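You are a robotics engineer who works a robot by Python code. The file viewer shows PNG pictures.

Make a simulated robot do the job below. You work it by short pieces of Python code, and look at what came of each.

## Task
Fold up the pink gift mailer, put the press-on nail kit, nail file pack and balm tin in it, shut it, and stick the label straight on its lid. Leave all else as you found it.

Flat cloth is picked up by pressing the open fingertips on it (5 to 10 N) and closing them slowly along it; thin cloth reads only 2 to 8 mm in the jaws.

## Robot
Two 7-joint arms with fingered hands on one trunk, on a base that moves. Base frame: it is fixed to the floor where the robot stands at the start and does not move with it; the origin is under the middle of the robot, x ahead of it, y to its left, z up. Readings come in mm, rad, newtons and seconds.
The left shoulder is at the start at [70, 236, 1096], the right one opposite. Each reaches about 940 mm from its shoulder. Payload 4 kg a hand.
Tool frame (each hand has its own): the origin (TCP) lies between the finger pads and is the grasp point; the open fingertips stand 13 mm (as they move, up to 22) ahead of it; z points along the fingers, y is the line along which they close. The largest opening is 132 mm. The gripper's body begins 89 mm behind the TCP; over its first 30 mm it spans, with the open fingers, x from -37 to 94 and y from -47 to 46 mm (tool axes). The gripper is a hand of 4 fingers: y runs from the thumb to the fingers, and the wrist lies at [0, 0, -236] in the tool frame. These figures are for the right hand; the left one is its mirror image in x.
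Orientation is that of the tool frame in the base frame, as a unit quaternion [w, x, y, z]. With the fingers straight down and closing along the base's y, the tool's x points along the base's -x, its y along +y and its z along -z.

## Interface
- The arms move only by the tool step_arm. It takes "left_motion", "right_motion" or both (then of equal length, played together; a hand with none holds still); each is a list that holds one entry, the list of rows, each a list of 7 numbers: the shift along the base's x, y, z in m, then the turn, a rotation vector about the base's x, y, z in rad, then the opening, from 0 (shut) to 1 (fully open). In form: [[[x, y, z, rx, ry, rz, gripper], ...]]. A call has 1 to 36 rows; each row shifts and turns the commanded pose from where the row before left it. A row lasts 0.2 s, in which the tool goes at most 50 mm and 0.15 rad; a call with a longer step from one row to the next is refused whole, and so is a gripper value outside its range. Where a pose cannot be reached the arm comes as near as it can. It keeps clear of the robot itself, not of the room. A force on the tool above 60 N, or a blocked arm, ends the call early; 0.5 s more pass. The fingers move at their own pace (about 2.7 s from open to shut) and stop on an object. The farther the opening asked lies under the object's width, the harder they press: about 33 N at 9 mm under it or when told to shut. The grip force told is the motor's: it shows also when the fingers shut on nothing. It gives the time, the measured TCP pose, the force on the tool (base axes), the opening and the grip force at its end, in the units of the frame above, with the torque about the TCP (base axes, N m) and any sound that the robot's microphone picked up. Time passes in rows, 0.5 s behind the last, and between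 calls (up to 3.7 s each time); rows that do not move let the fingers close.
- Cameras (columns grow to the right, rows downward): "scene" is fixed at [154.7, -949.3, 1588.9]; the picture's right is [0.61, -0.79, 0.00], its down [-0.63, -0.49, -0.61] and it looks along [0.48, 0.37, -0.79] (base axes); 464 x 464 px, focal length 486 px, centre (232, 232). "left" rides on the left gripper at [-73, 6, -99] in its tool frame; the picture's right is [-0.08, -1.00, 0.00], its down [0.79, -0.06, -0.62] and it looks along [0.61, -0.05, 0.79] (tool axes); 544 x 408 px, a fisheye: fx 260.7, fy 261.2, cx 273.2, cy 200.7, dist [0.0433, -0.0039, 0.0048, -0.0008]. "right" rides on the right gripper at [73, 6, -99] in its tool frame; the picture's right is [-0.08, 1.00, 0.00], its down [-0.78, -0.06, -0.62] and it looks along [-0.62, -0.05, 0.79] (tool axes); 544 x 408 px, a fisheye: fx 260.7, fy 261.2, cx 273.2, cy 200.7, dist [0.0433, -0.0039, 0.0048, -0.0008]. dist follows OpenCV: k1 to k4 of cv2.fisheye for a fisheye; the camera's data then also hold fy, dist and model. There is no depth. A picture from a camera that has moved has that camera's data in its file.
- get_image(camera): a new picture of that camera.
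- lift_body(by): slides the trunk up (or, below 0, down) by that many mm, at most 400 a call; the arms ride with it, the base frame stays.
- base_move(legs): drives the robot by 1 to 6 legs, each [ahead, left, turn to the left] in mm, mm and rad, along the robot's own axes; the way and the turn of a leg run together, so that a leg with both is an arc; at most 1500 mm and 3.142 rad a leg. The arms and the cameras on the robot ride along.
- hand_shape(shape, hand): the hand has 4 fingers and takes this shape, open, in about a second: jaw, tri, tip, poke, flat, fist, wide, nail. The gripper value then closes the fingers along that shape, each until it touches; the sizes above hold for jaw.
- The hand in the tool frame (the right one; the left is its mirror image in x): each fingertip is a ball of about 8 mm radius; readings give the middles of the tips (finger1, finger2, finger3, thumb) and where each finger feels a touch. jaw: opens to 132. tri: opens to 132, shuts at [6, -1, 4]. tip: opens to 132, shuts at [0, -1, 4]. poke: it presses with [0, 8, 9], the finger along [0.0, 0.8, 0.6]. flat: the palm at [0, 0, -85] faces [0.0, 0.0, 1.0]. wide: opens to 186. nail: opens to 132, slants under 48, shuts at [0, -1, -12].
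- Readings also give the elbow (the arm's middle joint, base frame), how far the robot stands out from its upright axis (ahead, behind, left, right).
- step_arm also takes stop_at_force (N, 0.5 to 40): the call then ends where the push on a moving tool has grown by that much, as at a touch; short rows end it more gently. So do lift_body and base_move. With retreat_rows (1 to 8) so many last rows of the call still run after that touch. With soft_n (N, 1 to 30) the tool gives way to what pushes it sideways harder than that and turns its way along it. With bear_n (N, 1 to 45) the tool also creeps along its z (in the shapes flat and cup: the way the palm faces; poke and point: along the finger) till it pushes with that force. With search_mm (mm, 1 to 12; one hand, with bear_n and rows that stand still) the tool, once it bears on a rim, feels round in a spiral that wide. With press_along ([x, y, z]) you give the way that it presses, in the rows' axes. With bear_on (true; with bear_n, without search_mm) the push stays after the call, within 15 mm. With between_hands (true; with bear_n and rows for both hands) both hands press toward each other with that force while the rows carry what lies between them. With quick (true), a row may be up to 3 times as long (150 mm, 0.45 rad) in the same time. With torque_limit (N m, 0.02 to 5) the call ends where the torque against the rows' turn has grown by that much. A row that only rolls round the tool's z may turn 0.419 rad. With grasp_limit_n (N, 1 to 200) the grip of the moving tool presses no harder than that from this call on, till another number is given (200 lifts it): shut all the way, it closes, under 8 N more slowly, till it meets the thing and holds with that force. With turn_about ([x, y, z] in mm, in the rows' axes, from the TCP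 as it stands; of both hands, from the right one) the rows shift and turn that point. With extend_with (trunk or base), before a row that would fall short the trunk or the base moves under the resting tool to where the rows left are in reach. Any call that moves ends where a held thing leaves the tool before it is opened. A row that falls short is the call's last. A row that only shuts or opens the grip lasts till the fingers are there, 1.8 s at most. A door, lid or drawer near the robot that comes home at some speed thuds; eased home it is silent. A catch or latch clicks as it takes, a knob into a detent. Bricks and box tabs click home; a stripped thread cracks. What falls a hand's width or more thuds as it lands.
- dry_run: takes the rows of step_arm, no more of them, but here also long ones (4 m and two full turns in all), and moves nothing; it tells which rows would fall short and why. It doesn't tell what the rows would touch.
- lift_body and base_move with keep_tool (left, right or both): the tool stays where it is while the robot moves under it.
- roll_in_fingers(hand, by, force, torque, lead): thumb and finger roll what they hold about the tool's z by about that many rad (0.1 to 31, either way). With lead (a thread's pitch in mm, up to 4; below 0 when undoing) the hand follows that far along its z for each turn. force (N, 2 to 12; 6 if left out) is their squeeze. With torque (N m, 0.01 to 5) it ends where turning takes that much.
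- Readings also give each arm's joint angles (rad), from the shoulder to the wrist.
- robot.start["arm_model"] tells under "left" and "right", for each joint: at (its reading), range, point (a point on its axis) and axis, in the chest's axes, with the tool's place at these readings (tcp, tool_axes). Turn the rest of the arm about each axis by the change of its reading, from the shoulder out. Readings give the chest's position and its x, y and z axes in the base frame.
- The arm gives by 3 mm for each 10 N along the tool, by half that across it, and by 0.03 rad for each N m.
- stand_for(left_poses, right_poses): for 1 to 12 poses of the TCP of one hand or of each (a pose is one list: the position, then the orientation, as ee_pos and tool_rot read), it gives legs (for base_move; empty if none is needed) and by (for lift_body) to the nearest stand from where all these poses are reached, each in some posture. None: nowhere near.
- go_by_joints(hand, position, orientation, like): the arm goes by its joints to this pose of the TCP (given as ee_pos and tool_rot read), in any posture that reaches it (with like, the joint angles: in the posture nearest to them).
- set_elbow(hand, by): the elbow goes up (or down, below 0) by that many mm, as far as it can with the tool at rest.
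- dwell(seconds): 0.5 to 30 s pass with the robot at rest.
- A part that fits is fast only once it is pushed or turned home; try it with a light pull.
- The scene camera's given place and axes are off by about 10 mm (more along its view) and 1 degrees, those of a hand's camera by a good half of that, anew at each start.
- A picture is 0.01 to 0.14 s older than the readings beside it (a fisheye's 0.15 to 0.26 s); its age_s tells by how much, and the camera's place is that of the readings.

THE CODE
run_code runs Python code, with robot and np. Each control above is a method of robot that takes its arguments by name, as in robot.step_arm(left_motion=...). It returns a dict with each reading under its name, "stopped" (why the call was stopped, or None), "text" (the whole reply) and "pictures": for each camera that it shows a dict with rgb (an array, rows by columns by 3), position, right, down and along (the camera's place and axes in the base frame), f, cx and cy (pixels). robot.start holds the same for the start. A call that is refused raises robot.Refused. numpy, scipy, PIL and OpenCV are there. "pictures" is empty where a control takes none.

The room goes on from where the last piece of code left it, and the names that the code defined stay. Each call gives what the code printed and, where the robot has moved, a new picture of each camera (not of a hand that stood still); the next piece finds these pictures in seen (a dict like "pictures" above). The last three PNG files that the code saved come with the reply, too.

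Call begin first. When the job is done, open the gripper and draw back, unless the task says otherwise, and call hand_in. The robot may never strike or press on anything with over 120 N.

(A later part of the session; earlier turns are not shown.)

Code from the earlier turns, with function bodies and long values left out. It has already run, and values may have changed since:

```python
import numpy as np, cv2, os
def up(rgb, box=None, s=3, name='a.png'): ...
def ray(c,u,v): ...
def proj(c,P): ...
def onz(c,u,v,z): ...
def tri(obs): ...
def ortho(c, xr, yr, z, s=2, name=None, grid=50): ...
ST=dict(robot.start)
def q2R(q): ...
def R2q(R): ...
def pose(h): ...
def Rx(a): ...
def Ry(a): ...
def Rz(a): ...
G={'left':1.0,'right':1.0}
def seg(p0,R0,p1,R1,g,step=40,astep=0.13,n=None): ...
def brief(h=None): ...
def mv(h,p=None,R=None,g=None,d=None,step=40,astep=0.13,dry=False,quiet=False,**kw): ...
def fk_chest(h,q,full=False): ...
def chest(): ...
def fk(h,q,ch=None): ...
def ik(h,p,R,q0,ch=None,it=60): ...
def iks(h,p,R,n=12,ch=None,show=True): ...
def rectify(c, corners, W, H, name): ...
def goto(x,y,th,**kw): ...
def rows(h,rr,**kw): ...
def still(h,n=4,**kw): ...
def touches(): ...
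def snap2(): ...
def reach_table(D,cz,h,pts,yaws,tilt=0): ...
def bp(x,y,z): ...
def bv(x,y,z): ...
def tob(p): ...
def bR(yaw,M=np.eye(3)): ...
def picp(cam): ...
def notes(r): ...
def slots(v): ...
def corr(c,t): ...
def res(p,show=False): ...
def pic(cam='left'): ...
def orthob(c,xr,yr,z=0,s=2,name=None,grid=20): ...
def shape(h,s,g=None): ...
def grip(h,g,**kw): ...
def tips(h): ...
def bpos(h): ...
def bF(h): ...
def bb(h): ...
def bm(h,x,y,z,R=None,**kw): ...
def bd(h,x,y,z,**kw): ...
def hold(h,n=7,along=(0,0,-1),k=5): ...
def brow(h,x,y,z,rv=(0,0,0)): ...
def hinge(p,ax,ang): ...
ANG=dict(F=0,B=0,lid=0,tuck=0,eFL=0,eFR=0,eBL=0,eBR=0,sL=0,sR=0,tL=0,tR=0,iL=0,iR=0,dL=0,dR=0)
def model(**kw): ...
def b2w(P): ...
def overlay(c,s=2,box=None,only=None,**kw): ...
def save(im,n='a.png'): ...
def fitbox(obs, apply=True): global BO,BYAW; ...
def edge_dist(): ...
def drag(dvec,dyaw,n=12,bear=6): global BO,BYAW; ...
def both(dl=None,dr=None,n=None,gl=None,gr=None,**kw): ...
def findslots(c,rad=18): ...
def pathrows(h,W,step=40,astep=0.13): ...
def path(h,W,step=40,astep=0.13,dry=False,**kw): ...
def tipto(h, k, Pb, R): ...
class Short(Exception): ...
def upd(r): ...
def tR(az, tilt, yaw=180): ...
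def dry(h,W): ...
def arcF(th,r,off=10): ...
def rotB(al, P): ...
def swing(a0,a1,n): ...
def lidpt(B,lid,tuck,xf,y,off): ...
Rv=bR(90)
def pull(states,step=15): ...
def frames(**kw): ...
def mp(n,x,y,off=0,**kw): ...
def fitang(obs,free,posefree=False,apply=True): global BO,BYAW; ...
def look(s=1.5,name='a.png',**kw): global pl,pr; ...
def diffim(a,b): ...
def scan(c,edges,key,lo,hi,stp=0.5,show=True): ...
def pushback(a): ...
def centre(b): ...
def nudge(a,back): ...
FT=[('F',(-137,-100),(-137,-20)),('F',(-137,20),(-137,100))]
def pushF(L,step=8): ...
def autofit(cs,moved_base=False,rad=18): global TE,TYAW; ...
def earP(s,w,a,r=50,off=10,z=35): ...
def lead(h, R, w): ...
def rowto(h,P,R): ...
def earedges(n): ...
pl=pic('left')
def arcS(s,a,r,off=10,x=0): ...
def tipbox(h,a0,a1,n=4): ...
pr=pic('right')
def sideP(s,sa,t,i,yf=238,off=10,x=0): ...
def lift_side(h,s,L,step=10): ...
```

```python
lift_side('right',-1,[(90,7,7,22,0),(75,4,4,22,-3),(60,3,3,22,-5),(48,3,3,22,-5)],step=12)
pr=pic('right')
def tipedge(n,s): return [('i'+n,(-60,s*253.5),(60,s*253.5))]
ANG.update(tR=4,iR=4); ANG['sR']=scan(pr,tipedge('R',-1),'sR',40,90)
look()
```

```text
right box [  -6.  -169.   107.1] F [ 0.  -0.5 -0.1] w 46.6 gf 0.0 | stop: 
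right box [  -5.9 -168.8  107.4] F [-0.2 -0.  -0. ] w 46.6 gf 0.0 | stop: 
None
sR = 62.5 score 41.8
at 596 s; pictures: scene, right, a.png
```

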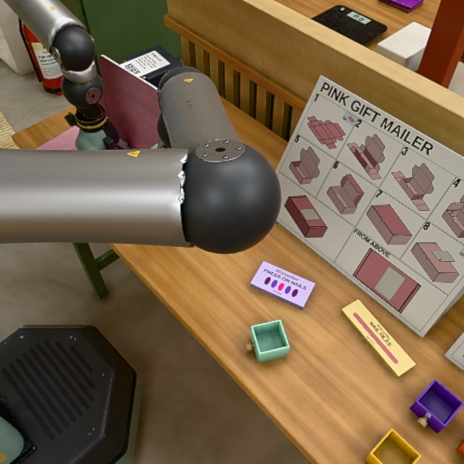

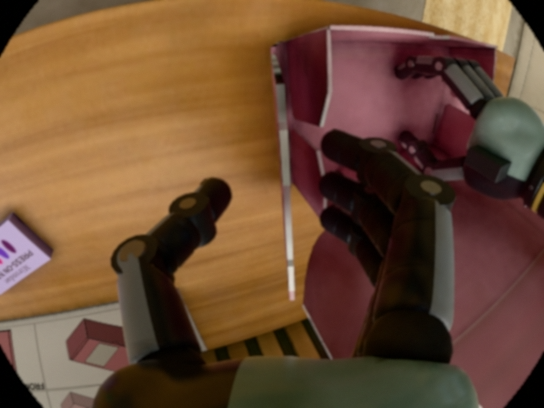

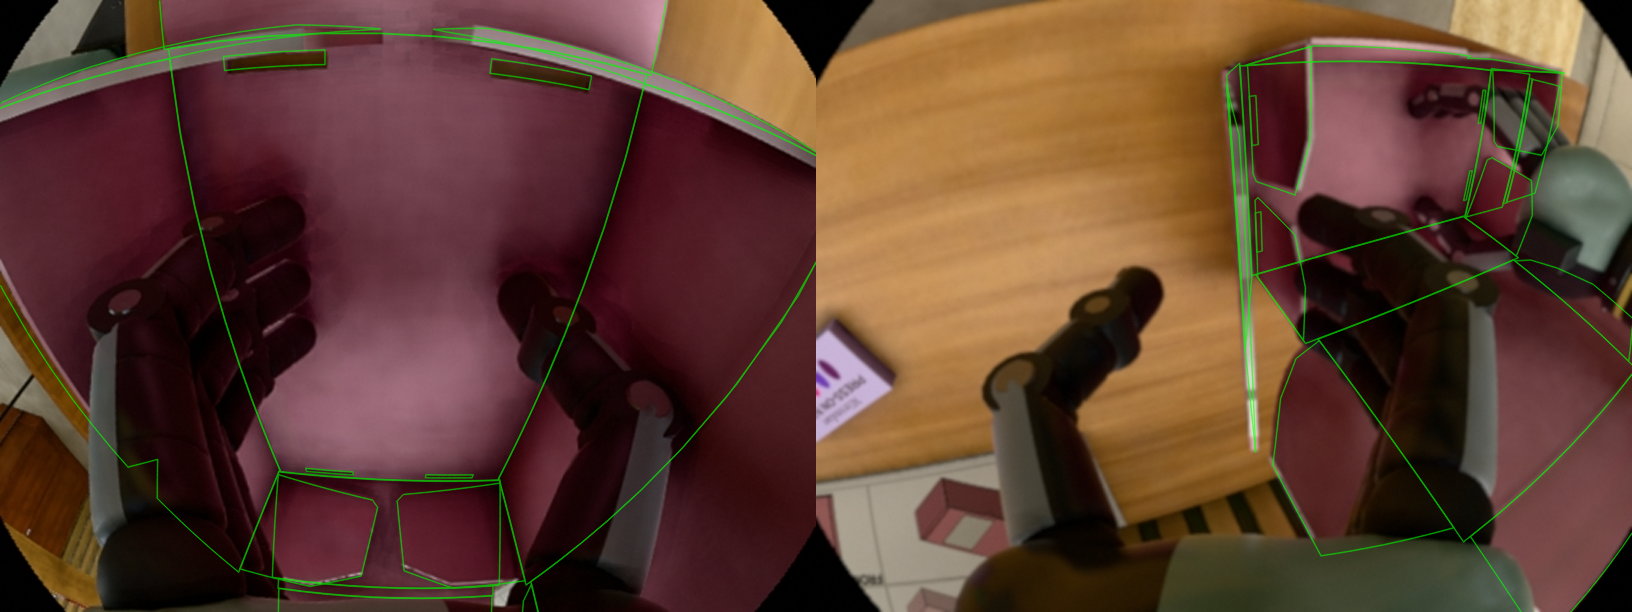

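```python
def rollpose(h,s,sa,ti,tilt,d=None,yf=238,ty=124,x=0):
    Pf=sideP(s,sa,ti/2,ti/2,yf=yf,x=x)
    if d is None: d=(ty-s*Pf[1])/np.cos(np.radians(tilt))
    g=float(np.clip((d-15.5)/131,0,1)); R=tR(-90*s,tilt,270)
    return (bp(*Pf)-R@np.array([0,d/2-0.6,4.7]),R,g)
def roll(h,s,L,step=8,**kw):
    for a in L:
        w=rollpose(h,s,*a[:3],**(a[3] if len(a)>3 else {}))
        r=path(h,[w],step=step,**kw); still(h,3)
        print('   ',a[:3],'F',bF(h),'f2',tips(h)[1],'th',tips(h)[3],'w',ST[h+'_width'],'gf',ST[h+'_gripper_force'],[None if t is None else 1 for t in (ST.get(h+'_touch') or [])])
        if r['stopped'] or np.linalg.norm(bF(h))>12: break
path('right',[(bp(-6,-185,165),tR(90,22,270)),(bp(-6,-250,150),tR(90,45,270))])
grip('right',0.55)
path('right',[rollpose('right',-1,52,8,55,d=87.5)])
roll('right',-1,[(70,12,55,dict(d=87.5)),(90,14,52,dict(d=87.5)),(91,40,48,dict(d=87.5)),(91,65,45),(91,90,28)])
look(sR=91,tR=45,iR=45)
```

```text
right box [  -3.8 -248.7  149. ] F [-0.6 -0.6 -0.8] w 46.8 gf 0.1 | stop: 
right box [  -1.6 -221.9   65.6] F [-0.6  0.   0.1] w 70.7 gf 0.1 | stop: 
right box [-1.000e-01 -1.817e+02  8.540e+01] F [ 1.  -0.7  0.2] w 70.7 gf 0.1 | stop: 
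    (70, 12, 55) F [ 0.5 -0.6  0.1] f2 [-1.000e-01 -1.525e+02  1.179e+02] th [-2.00e-01 -2.05e+02  4.69e+01] w 70.7 gf 0.1 []
right box [   0.9 -142.1   93.6] F [-0.6 -0.7  0.1] w 71.3 gf 0.0 | stop: 
    (90, 14, 52) F [-0.2 -0.5 -0.8] f2 [   1.1 -110.6  125.1] th [   0.9 -167.2   56.2] w 71.2 gf 0.0 [None, 1, None, None]
right box [  -1.  -119.4   90.2] F [ 1.1 -2.   1.3] w 71.1 gf 0.0 | stop: 
    (91, 40, 48) F [ 0.4 -1.8  0.5] f2 [ -1.6 -86.5 119.3] th [  -1.3 -147.3   55.1] w 71.4 gf 0.1 [None, 1, None, None]
right box [ -0.  -98.7  77.7] F [-0.7 -1.4  1.3] w 68.5 gf 0.2 | stop: 
    (91, 65, 45) F [ 0.4 -0.7  1.7] f2 [ 1.000e-01 -6.700e+01  1.028e+02] th [  -0.2 -126.3   45. ] w 65.5 gf 0.0 [None, 1, 1, None]
right box [ -0.2 -93.   70.8] F [-0.5 -2.9  1.9] w 50.0 gf 1.6 | stop: 
    (91, 90, 28) F [ 0.1 -2.4  2.6] f2 [  0.5 -59.7  83. ] th [   0.  -121.    51.8] w 52.2 gf 0.4 [None, 1, 1, 1]
at 612 s; pictures: scene, right, left, a.png
```

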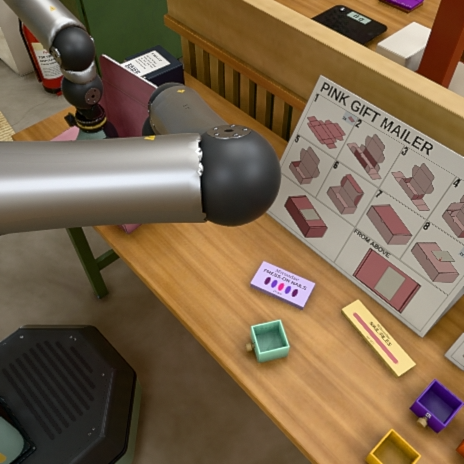

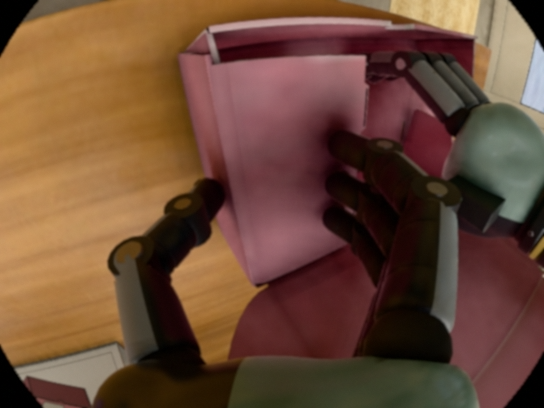

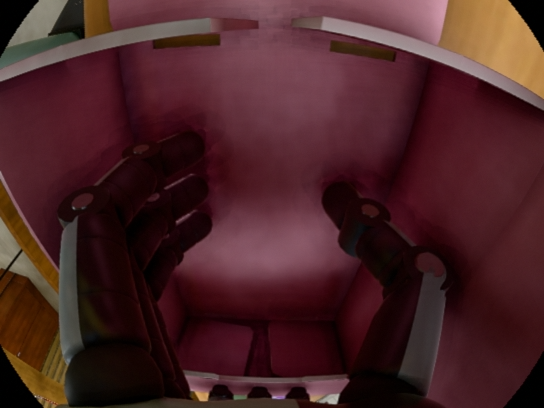

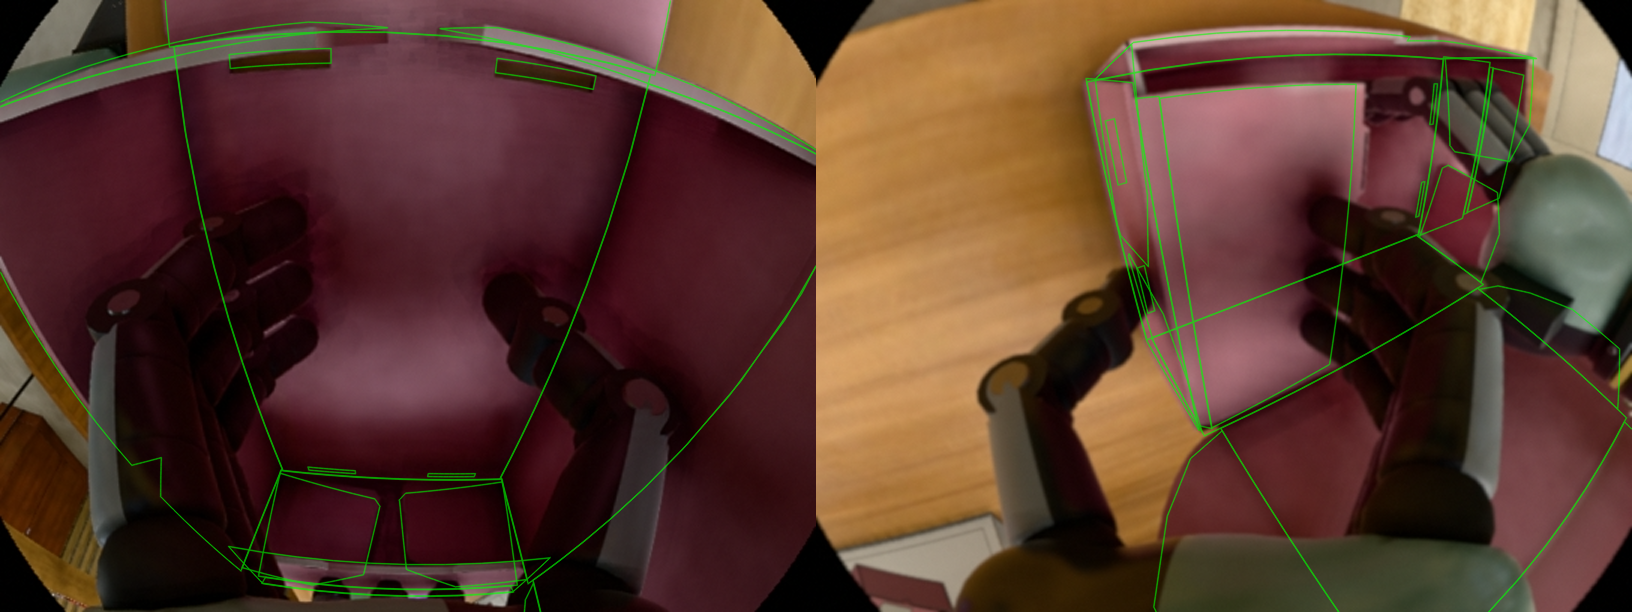

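```python
np.set_printoptions(suppress=True)
roll('right',-1,[(91,103,20,dict(ty=123)),(91,116,12,dict(ty=123)),(91,130,5,dict(ty=123)),(91,143,0,dict(ty=123,yf=236)),(91,155,0,dict(ty=123,yf=235))],step=6)
look(sR=91,tR=77,iR=77)
```

```text
right box [ -0.7 -90.3  62.7] F [ 0.2 -0.9  2.5] w 55.5 gf 0.1 | stop: 
    (91, 103, 20) F [-0.6 -0.4  1.6] f2 [ -0.7 -54.5  70.2] th [  -0.8 -125.2   47.2] w 55.6 gf 0.1 [1, 1, None, None]
right box [ -0.8 -90.9  54.5] F [-1.4 -3.   4.3] w 48.1 gf 5.2 | stop: 
    (91, 116, 12) F [-0.9 -1.9  3.5] f2 [ -0.6 -56.3  57.4] th [   0.  -123.5   44.5] w 51.1 gf 1.0 [1, 1, 1, 1]
right box [  0.5 -91.4  50.4] F [ 0.4 -0.2  2.4] w 45.4 gf 5.1 | stop: 
    (91, 130, 5) F [-0.4 -1.4  3.4] f2 [  0.5 -60.   46.8] th [   0.6 -121.5   43.7] w 43.5 gf 0.6 [1, 1, 1, 1]
right box [ -0.3 -96.5  43.4] F [ 1.  -0.2  2.4] w 37.6 gf 9.1 | stop: 
    (91, 143, 0) F [-0.1 -0.3  2.6] f2 [  0.2 -70.4  38.5] th [  -0.2 -123.8   40.3] w 36.3 gf 0.7 [1, 1, 1, 1]
right box [  1.3 -99.9  37. ] F [ 0.1 -0.4  3.3] w 33.1 gf 8.5 | stop: 
    (91, 155, 0) F [-0.2 -1.6  3.1] f2 [  1.  -77.1  31.7] th [   1.7 -123.2   32.8] w 27.4 gf 1.8 [1, 1, 1, 1]
at 621 s; pictures: scene, right, a.png
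```

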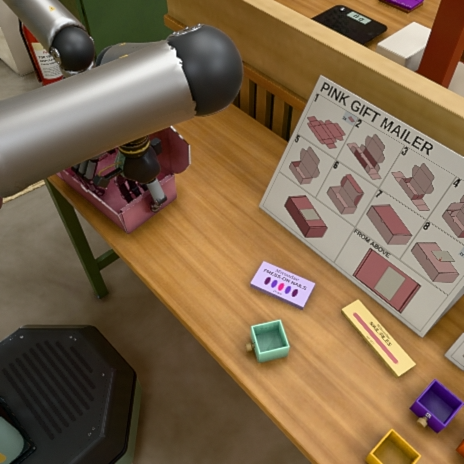

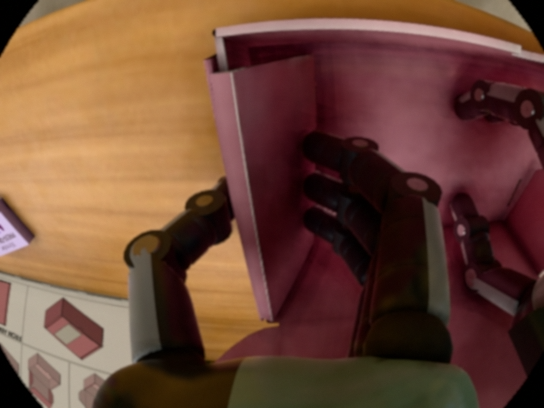

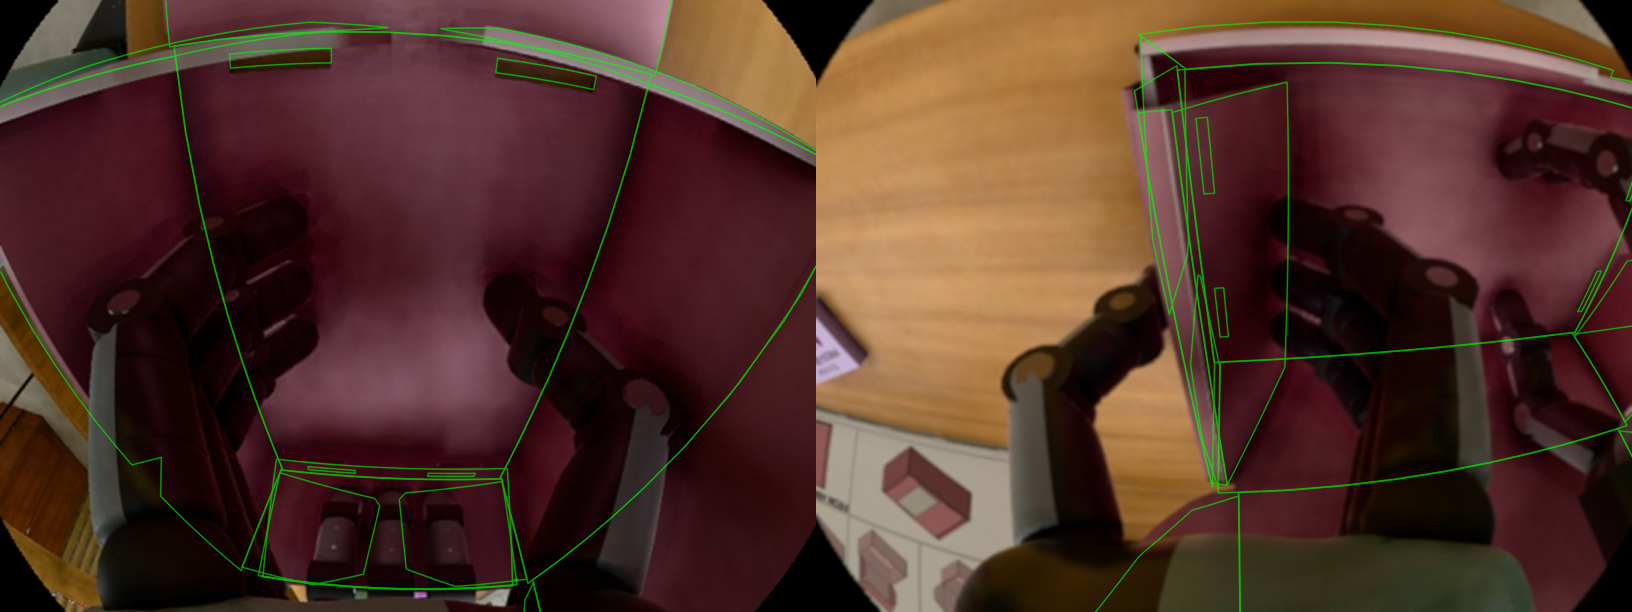

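```python
roll('right',-1,[(90.5,165,0,dict(ty=123,yf=234)),(90,173,0,dict(ty=123,yf=233)),(90,180,0,dict(ty=122,yf=232))],step=4)
print([l for l in ST['text'].split('\n') if not l.startswith(('left_','right_','chest','trunk','robot','stands'))])
look(sR=90,tR=90,iR=90)
```

```text
right box [  -0.1 -107.6   30.1] F [ 2.1 -5.4  2.6] w 20.8 gf 8.8 | stop: 
    (90.5, 165, 0) F [ 0.9 -1.5  2.6] f2 [  0.1 -86.   25.7] th [  -0.3 -123.2   26.8] w 23.1 gf 3.3 [1, 1, 1, 1]
right box [  -0.6 -107.5   28.9] F [ 2.2 -3.9 -0.2] w 17.8 gf 15.3 | stop: 
    (90, 173, 0) F [ 1.3 -2.4 -0. ] f2 [ -1.8 -93.5  24.8] th [  -1.4 -122.4   27.7] w 16.0 gf 6.8 [1, 1, 1, 1]
right box [  -0.2 -108.9   29.8] F [-0.6 -5.5 -0.7] w 13.0 gf 16.2 | stop: 
    (90, 180, 0) F [-0.7 -4.   0.2] f2 [ -1.4 -97.8  25. ] th [  -0.4 -121.5   27.9] w 11.7 gf 7.3 [1, 1, None, 1]
['time: 626.9', "right joints allow a turn about the tool's z of: [1.571, -4.538]"]
at 627 s; pictures: scene, right, a.png
```

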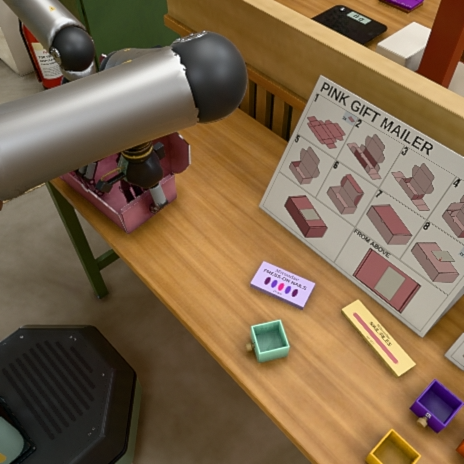

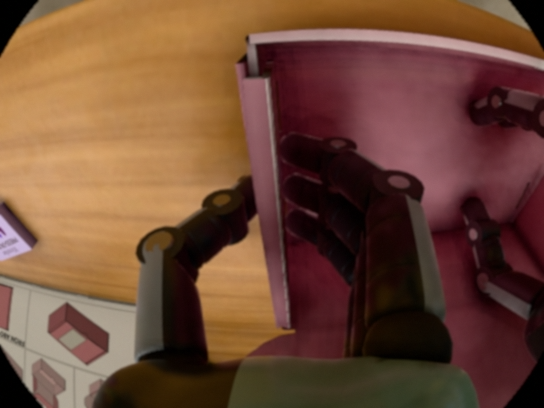

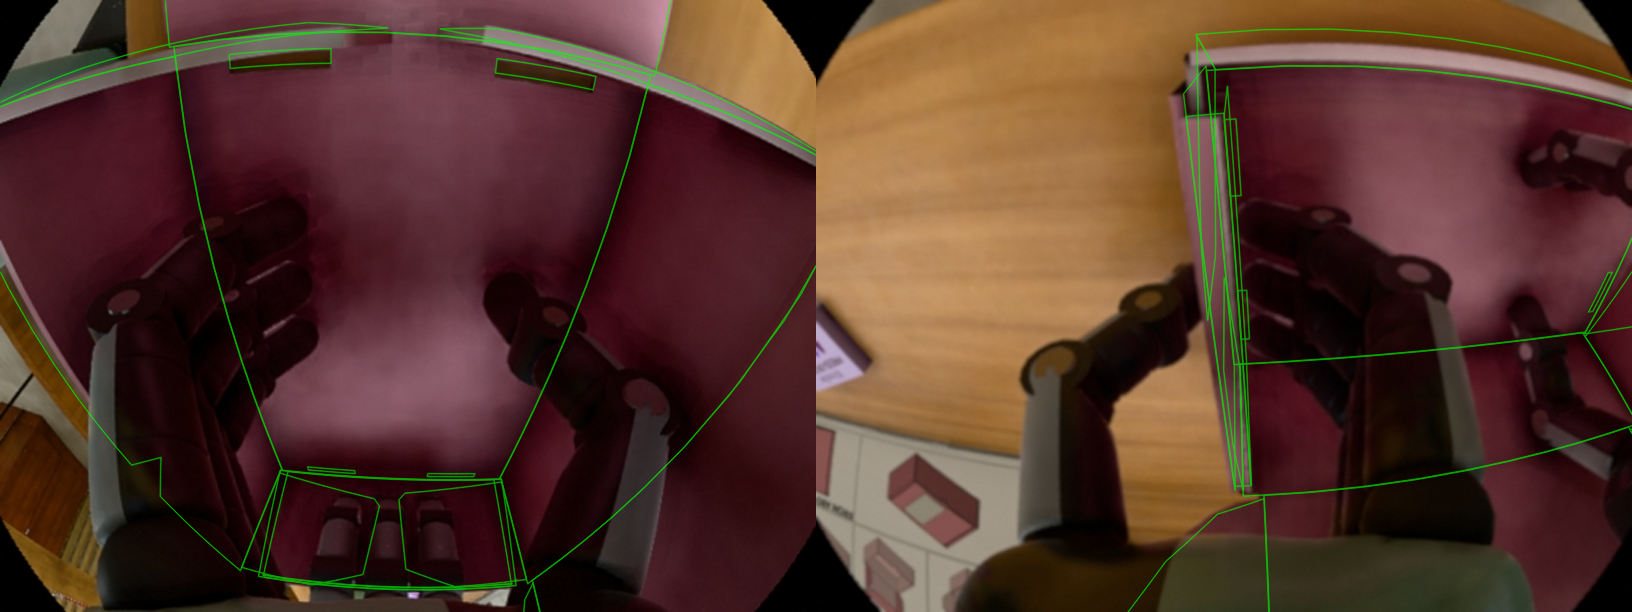

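```python
def extra(): print([l for l in ST['text'].split('\n') if not l.startswith(('left','right','chest','trunk','robot','stands','time'))])
grip('right',0.045,grasp_limit_n=30); extra(); still('right',4); bb('right'); extra()
grip('right',0.0); extra(); still('right',4); bb('right'); extra(); print(tips('right'))
pl=pic('left'); a=pl['rgb'][270:400,160:370].astype(float); a=np.clip(a/ a.max()*255*1.8,0,255).astype(np.uint8); up(a,None,5)
```

```text
[]
right box [  -0.8 -108.7   29.2] F [-0.6 -4.2  0.2] w 10.6 gf 18.1 | stop: 
[]
[]
right box [  -0.8 -108.9   29.1] F [-0.9 -4.5 -0.1] w 10.5 gf 30.7 | stop: 
[]
[[ -23.   -98.8   25.1]
 [  -1.6  -98.8   24.9]
 [  22.3  -98.9   25.2]
 [  -0.9 -119.2   27.2]]
at 630 s; pictures: scene, a.png
```

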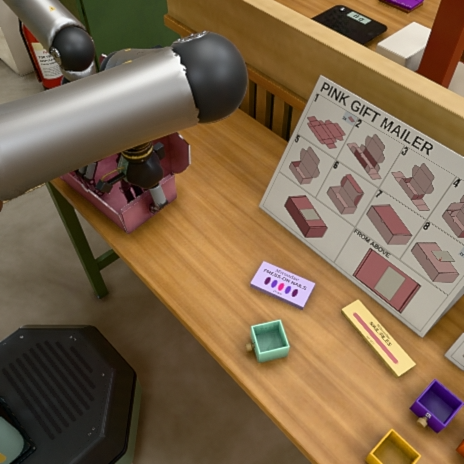

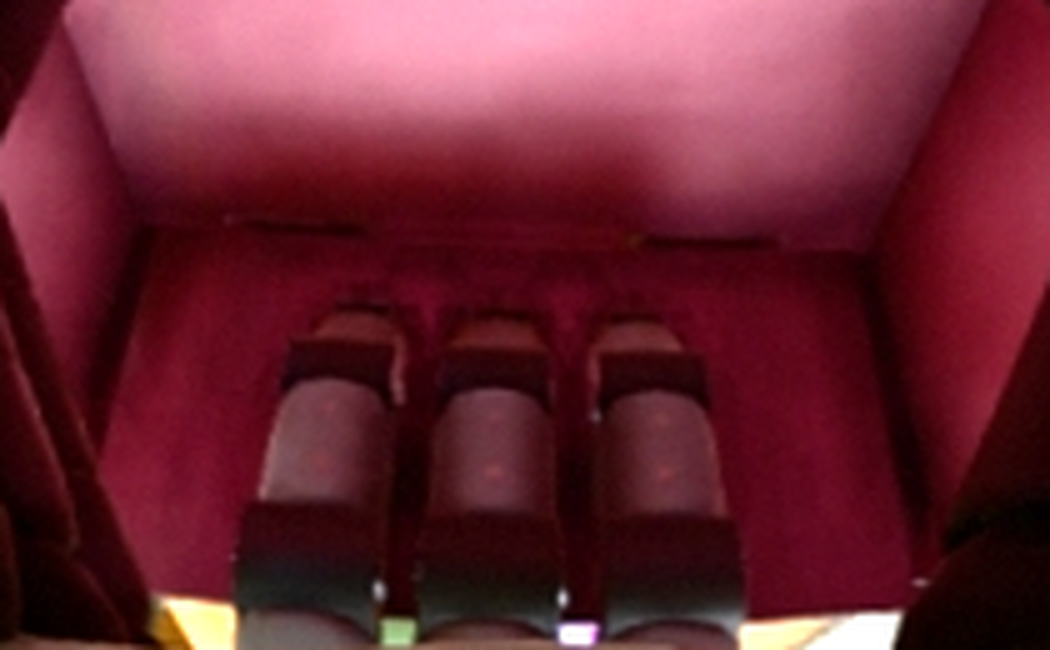

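```python
grip('right',0.16); still('right',4); bb('right'); print(ST.get('right_touch')); extra()
grip('right',0.3); still('right',4); bb('right'); print(ST.get('right_touch')); extra()
look(sR=90,tR=90,iR=90)
```

```text
right box [  -1.2 -110.4   30.3] F [ 0.7  1.5 -0.4] w 19.1 gf 0.0 | stop: 
[[22.8, 8.3, 5.4], [1.0, 7.8, 4.8], [-22.7, 7.6, 3.9], None]
[]
right box [  -1.3 -110.5   30.5] F [-0.3  0.3  0.4] w 39.7 gf 0.1 | stop: 
[[23.4, 20.2, 7.9], None, None, None]
[]
at 636 s; pictures: scene, right, a.png
```

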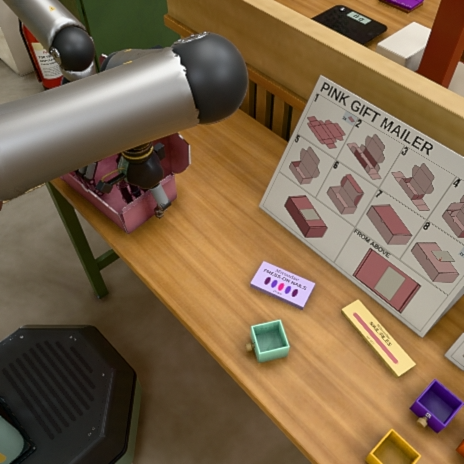

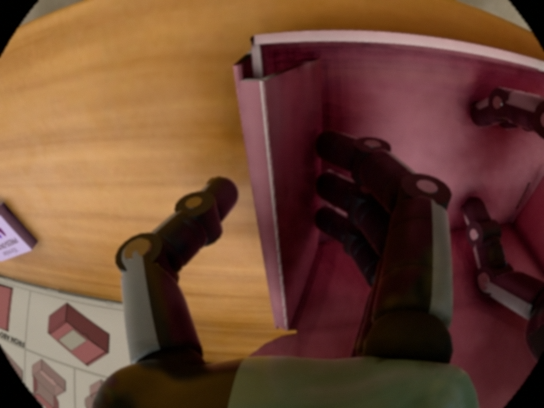

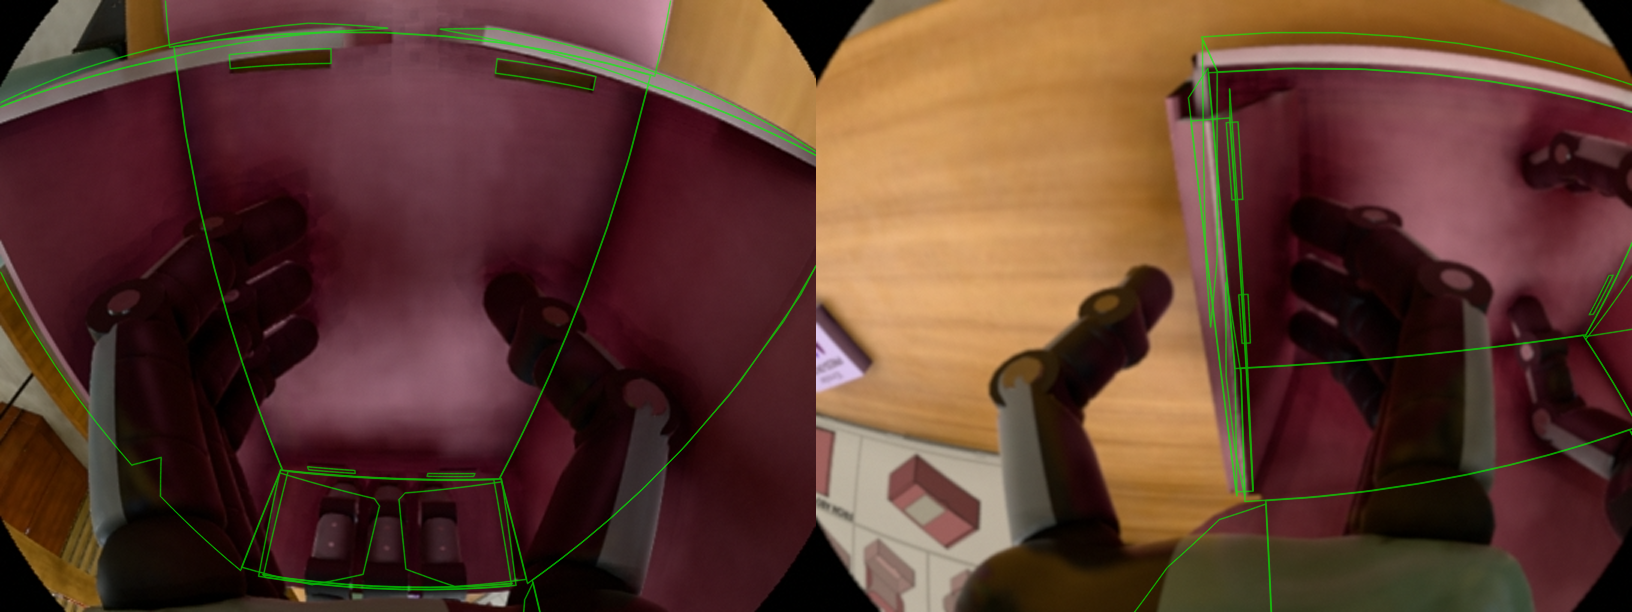

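```python
bd('right',0,0,2)
grip('right',0.12); grip('right',0.0); extra(); still('right',3); bb('right')
for i in range(5):
    rows('right',[brow('right',0,0,-1.5)]+[brow('right',0,0,0)]*3); bb('right'); extra()
    if bF('right')[2]>16: break
pr=pic('right'); up(pr['rgb'],(190,20,350,200),6,'a.png')
pl=pic('left'); a=pl['rgb'][290:360,170:360].astype(float); a=np.clip((a/255)**0.6*330,0,255).astype(np.uint8); up(a,None,6,'b.png')
```

```text
right box [   0.8 -108.6   33.9] F [-0.1  1.1  0.2] w 39.7 gf 0.0 | stop: 
[]
right box [  -0.3 -110.4   32.7] F [-0.2 -4.5  1.6] w 14.2 gf 29.9 | stop: 
right box [  -0.2 -110.4   32.5] F [-1.2 -5.   3.9] w 14.2 gf 29.8 | stop: 
[]
right box [  -0.3 -110.4   32.3] F [-0.2 -4.3  8.8] w 14.3 gf 30.1 | stop: 
[]
right box [  -0.3 -110.4   32.1] F [-1.2 -4.7 11.9] w 14.3 gf 30.4 | stop: 
[]
right box [  -1.  -110.7   32.1] F [-1.2 -5.2 16.6] w 14.2 gf 30.0 | stop: 
[]
at 643 s; pictures: scene, right, a.png, b.png
```

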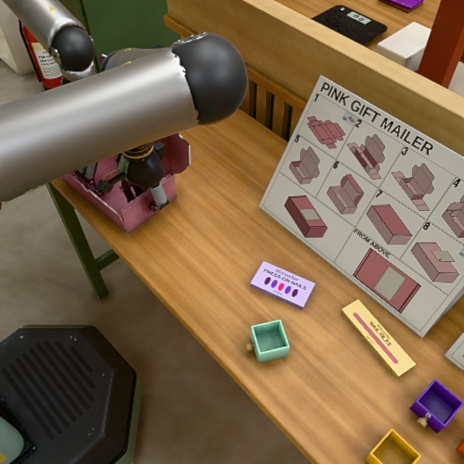

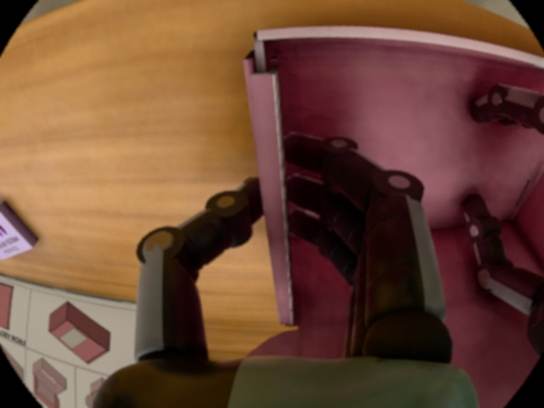

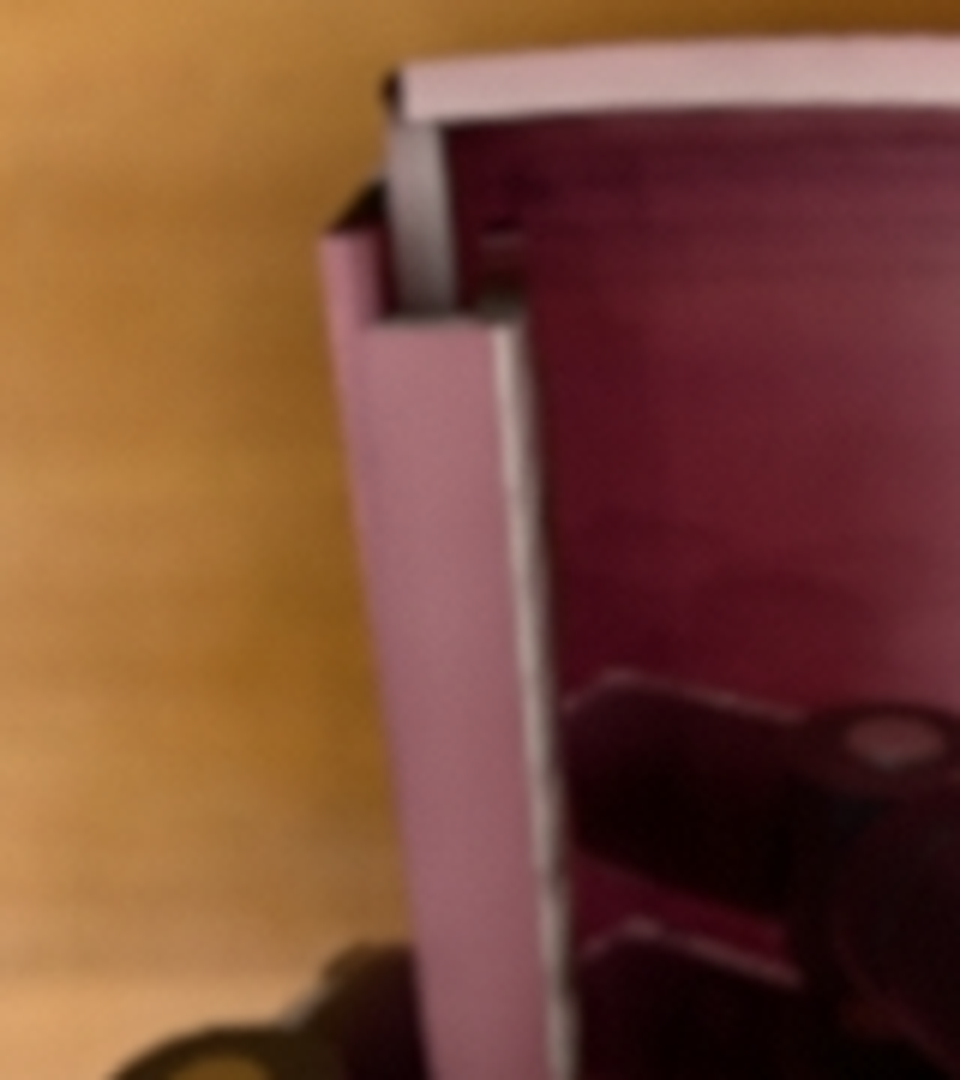

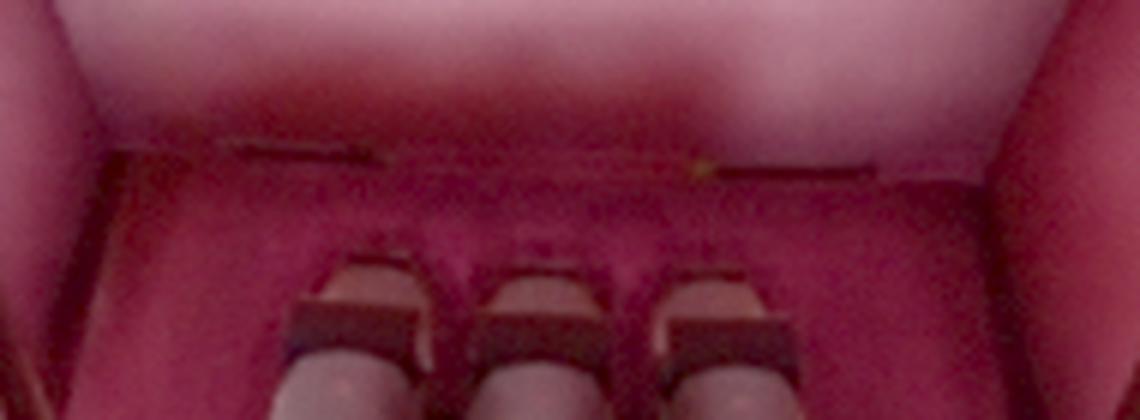

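```python
print(ST['right_fingertips'],ST.get('right_touch')); print(tips('right'))
rows('right',[brow('right',0,0,1.5)]*3+[brow('right',0,0,0)]*2); bb('right')
grip('right',0.2); still('right',4); bb('right'); print(ST.get('right_touch')); extra()
pr=pic('right'); up(pr['rgb'],(190,20,350,200),5,'a.png')
```

```text
[[23.0, 11.1, 4.6], [-0.2, 10.7, 3.6], [-22.5, 11.0, 3.9], [-0.3, -9.4, -0.2]] [[23.0, 5.8, 4.1], [-0.2, 6.2, 2.9], [-22.9, 6.2, 2.7], [0.3, -3.6, -0.5]]
[[ -23.9  -99.6   27.4]
 [  -0.7 -100.    28.5]
 [  21.6  -99.7   28.4]
 [  -0.7 -120.1   32.3]]
right box [   0.8 -111.2   33.2] F [-1.4 -4.2  4.5] w 14.1 gf 29.9 | stop: 
right box [   1.2 -111.7   33.1] F [-0.1  1.2  0.4] w 27.4 gf 0.1 | stop: 
[[22.9, 14.5, 6.9], None, None, None]
[]
at 648 s; pictures: scene, right, a.png
```

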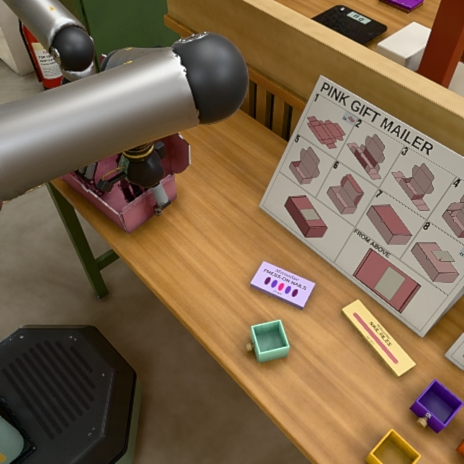

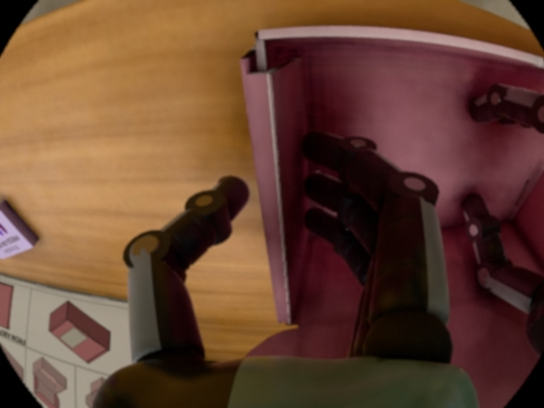

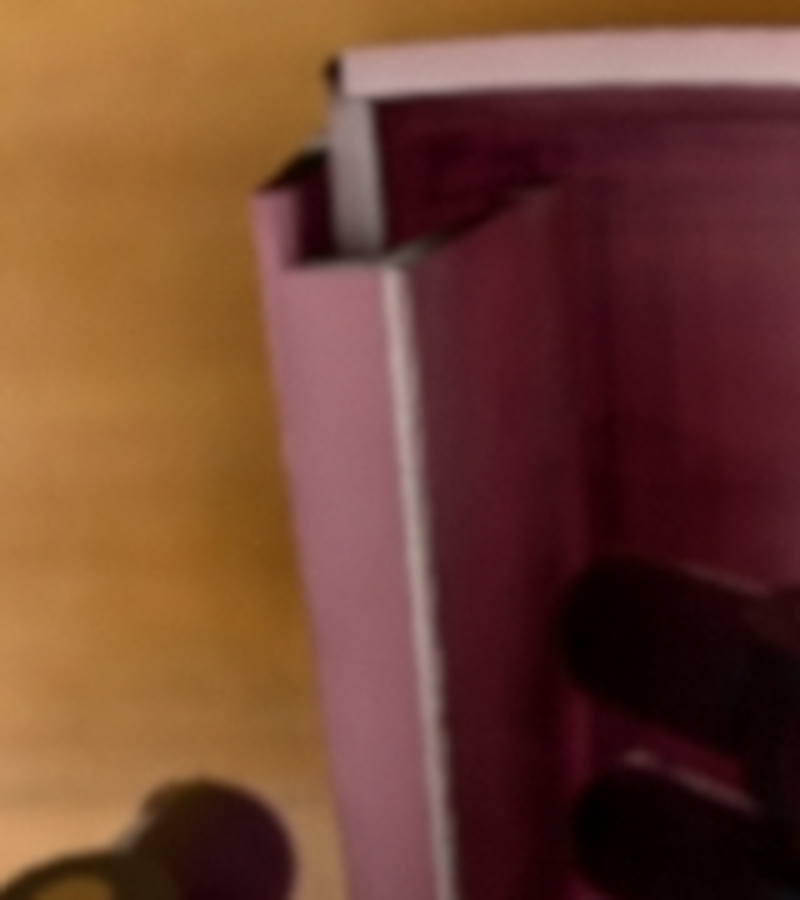

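```python
grip('right',0.13,grasp_limit_n=6); still('right',3); bb('right')
bd('left',0,0,30); bm('left',0,45,110,Rv)
grip('left',0.55)
pl=pic('left'); ANG.update(sR=90,tR=88,iR=88)
save(overlay(pl,2.5,(100,0,450,400)))
```

```text
right box [   1.3 -111.8   33. ] F [0.1 0.9 0.8] w 17.6 gf 0.0 | stop: 
left box [ 0.9 38.9 36.4] F [ 0.3 -0.1  0.2] w 58.7 gf 0.1 | stop: 
left box [  2.2  45.4 108.3] F [0.6 0.6 0. ] w 58.9 gf 0.1 | stop:
at 654 s; pictures: scene, right, left, a.png
```

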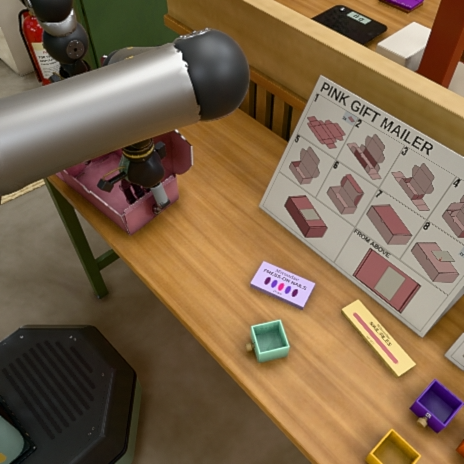

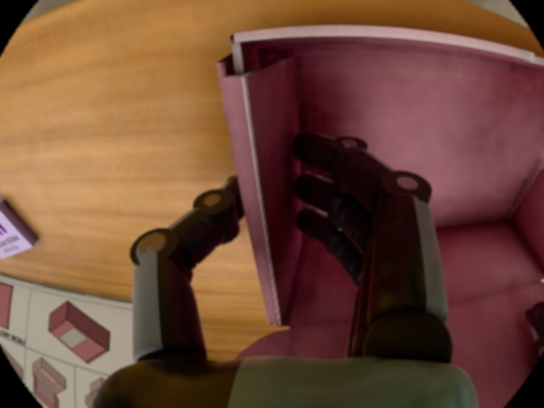

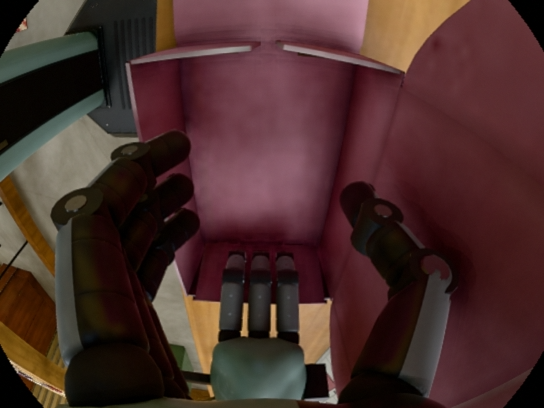

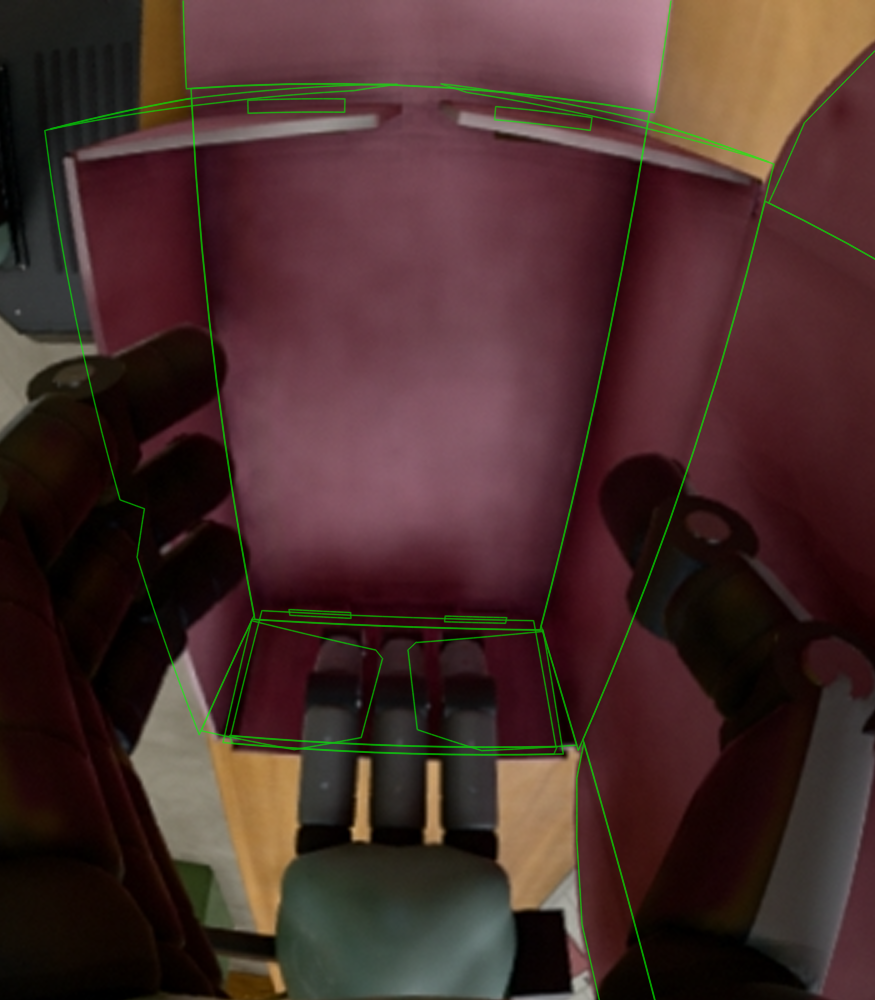

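```python
BO=bp(0.5,-6,0)
fitang([(pl,128.8,62.8,'F',-137,110.5),(pl,404,73,'B',137.5,110.5),(pl,176.5,22,'sL',-70,135)][:2]+[(pl,188.5,294,'F',-137,-110.5),(pl,332,298,'B',137.5,-110.5)],['F','B'],posefree=False)
path('left',[(bp(0,130,155),Rv),(bp(10,215,155),Rv),tipto('left',3,(108,215,150),Rv),tipto('left',3,(108,148,150),Rv)])
path('left',[tipto('left',3,(74,148,150),Rv)],step=5); path('left',[tipto('left',3,(100,148,150),Rv),tipto('left',3,(100,215,150),Rv)],step=20)
path('left',[(bp(-55,200,130),Rv),(bp(-55,50,110),Rv),tipto('left',1,(-98,50,55),Rv)])
path('left',[tipto('left',1,(-76.5,50,55),Rv)],step=4); still('left',3); bb('left'); bb('right')
look(F=89,B=90)
```

```text
{'F': np.float64(86.8), 'B': np.float64(85.7)}  res [ 0.5 -1.4  1.7  2.5 -1.8  3.7 -3.1  4.6]
left box [ 58.6 148.6 155.4] F [0.2 0.2 0.2] w 73.2 gf 0.1 | stop: 
left box [ 27.7 149.6 153.3] F [ 0.1 -0.1  0. ] w 73.2 gf 0.0 | stop: 
left box [ 55.  216.9 155.5] F [-0.2 -0.8 -0.1] w 73.2 gf 0.0 | stop: 
left box [-51.1  48.6  57.3] F [-0.3  0.6 -0.4] w 73.2 gf 0.1 | stop: 
left box [-34.8  49.1  62.1] F [-0.8  0.2  0.3] w 73.6 gf 0.1 | stop: 
left box [-34.9  48.9  62.1] F [-0.5  0.3 -0.3] w 73.5 gf 0.1 | stop: 
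right box [   0.7 -104.8   34.4] F [0.6 0.1 0.3] w 15.1 gf 1.3 | stop:
at 665 s; pictures: scene, left, a.png
```

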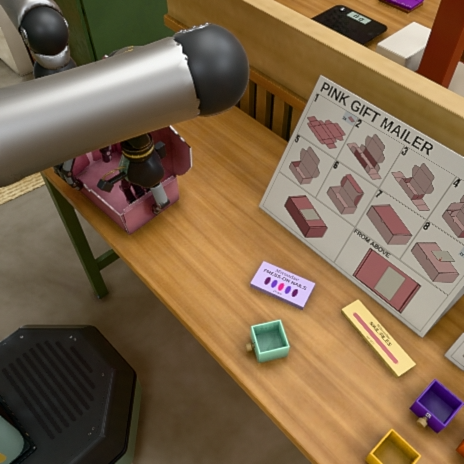

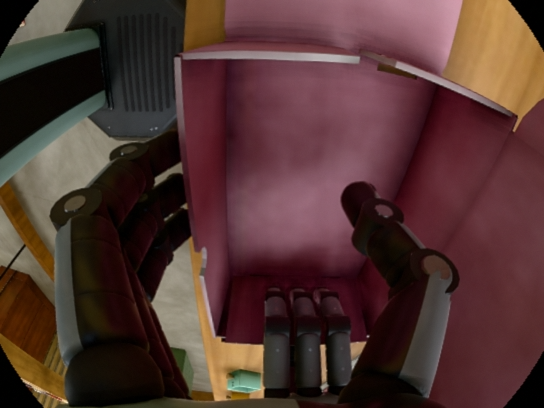

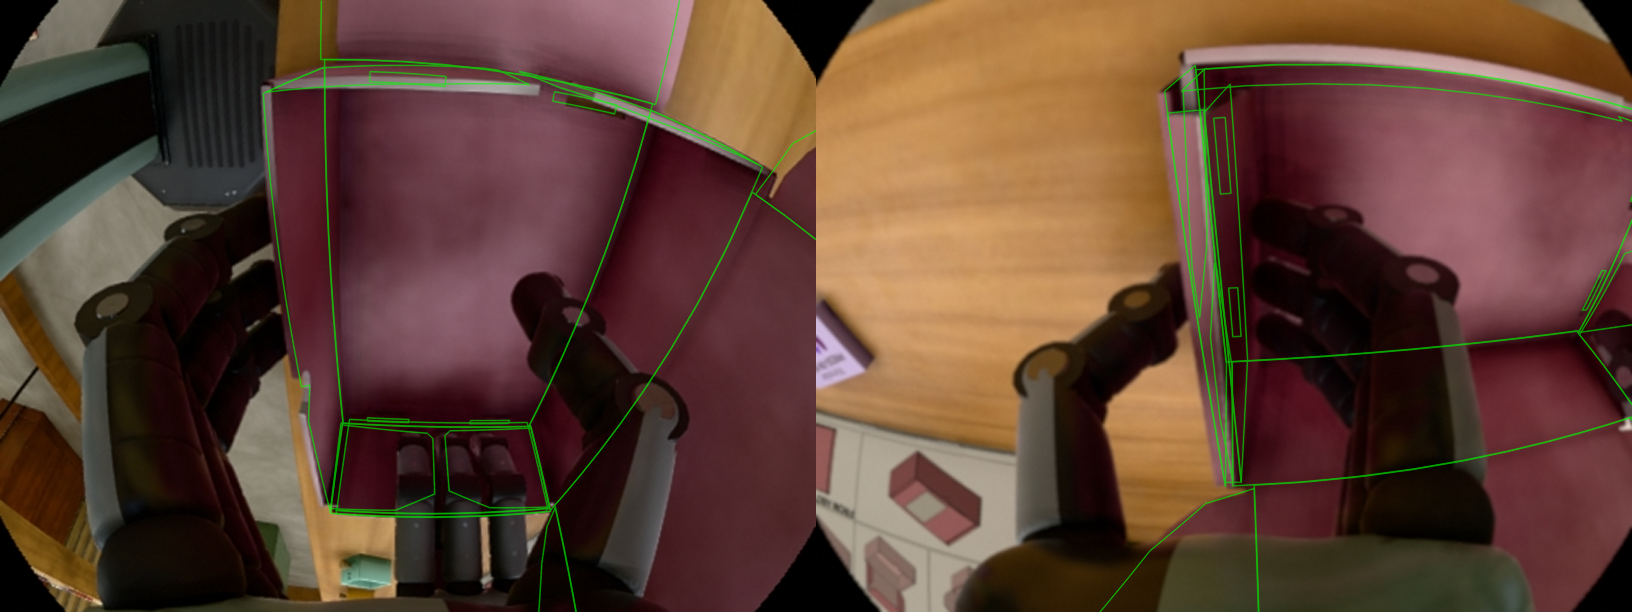

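```python
path('left',[tipto('left',1,(-95,50,55),Rv),(bp(-50,60,115),Rv),(bp(-10,200,110),Rv)])
grip('left',1.0)
path('left',[(bp(-5,195,45),Rv)])
c1=pic('left')
path('left',[(bp(-5,230,60),Rv),(bp(-5,240,30),tR(-90,45,180))])
c2=pic('left')
up(c1['rgb'],(130,0,430,260),3.5,'a.png'); up(c2['rgb'],(130,60,430,300),3.5,'b.png')
```

```text
left box [-11.8 200.2 110.1] F [-0.3 -0.5  0. ] w 73.4 gf 0.0 | stop: 
left box [ -5.6 195.9  42.3] F [ 0.5 -0.4  0.2] w 131.9 gf 0.2 | stop: 
left box [ -3.9 239.7  31.1] F [-0.5 -0.5  0.3] w 131.9 gf 0.1 | stop:
at 671 s; pictures: scene, left, a.png, b.png
```

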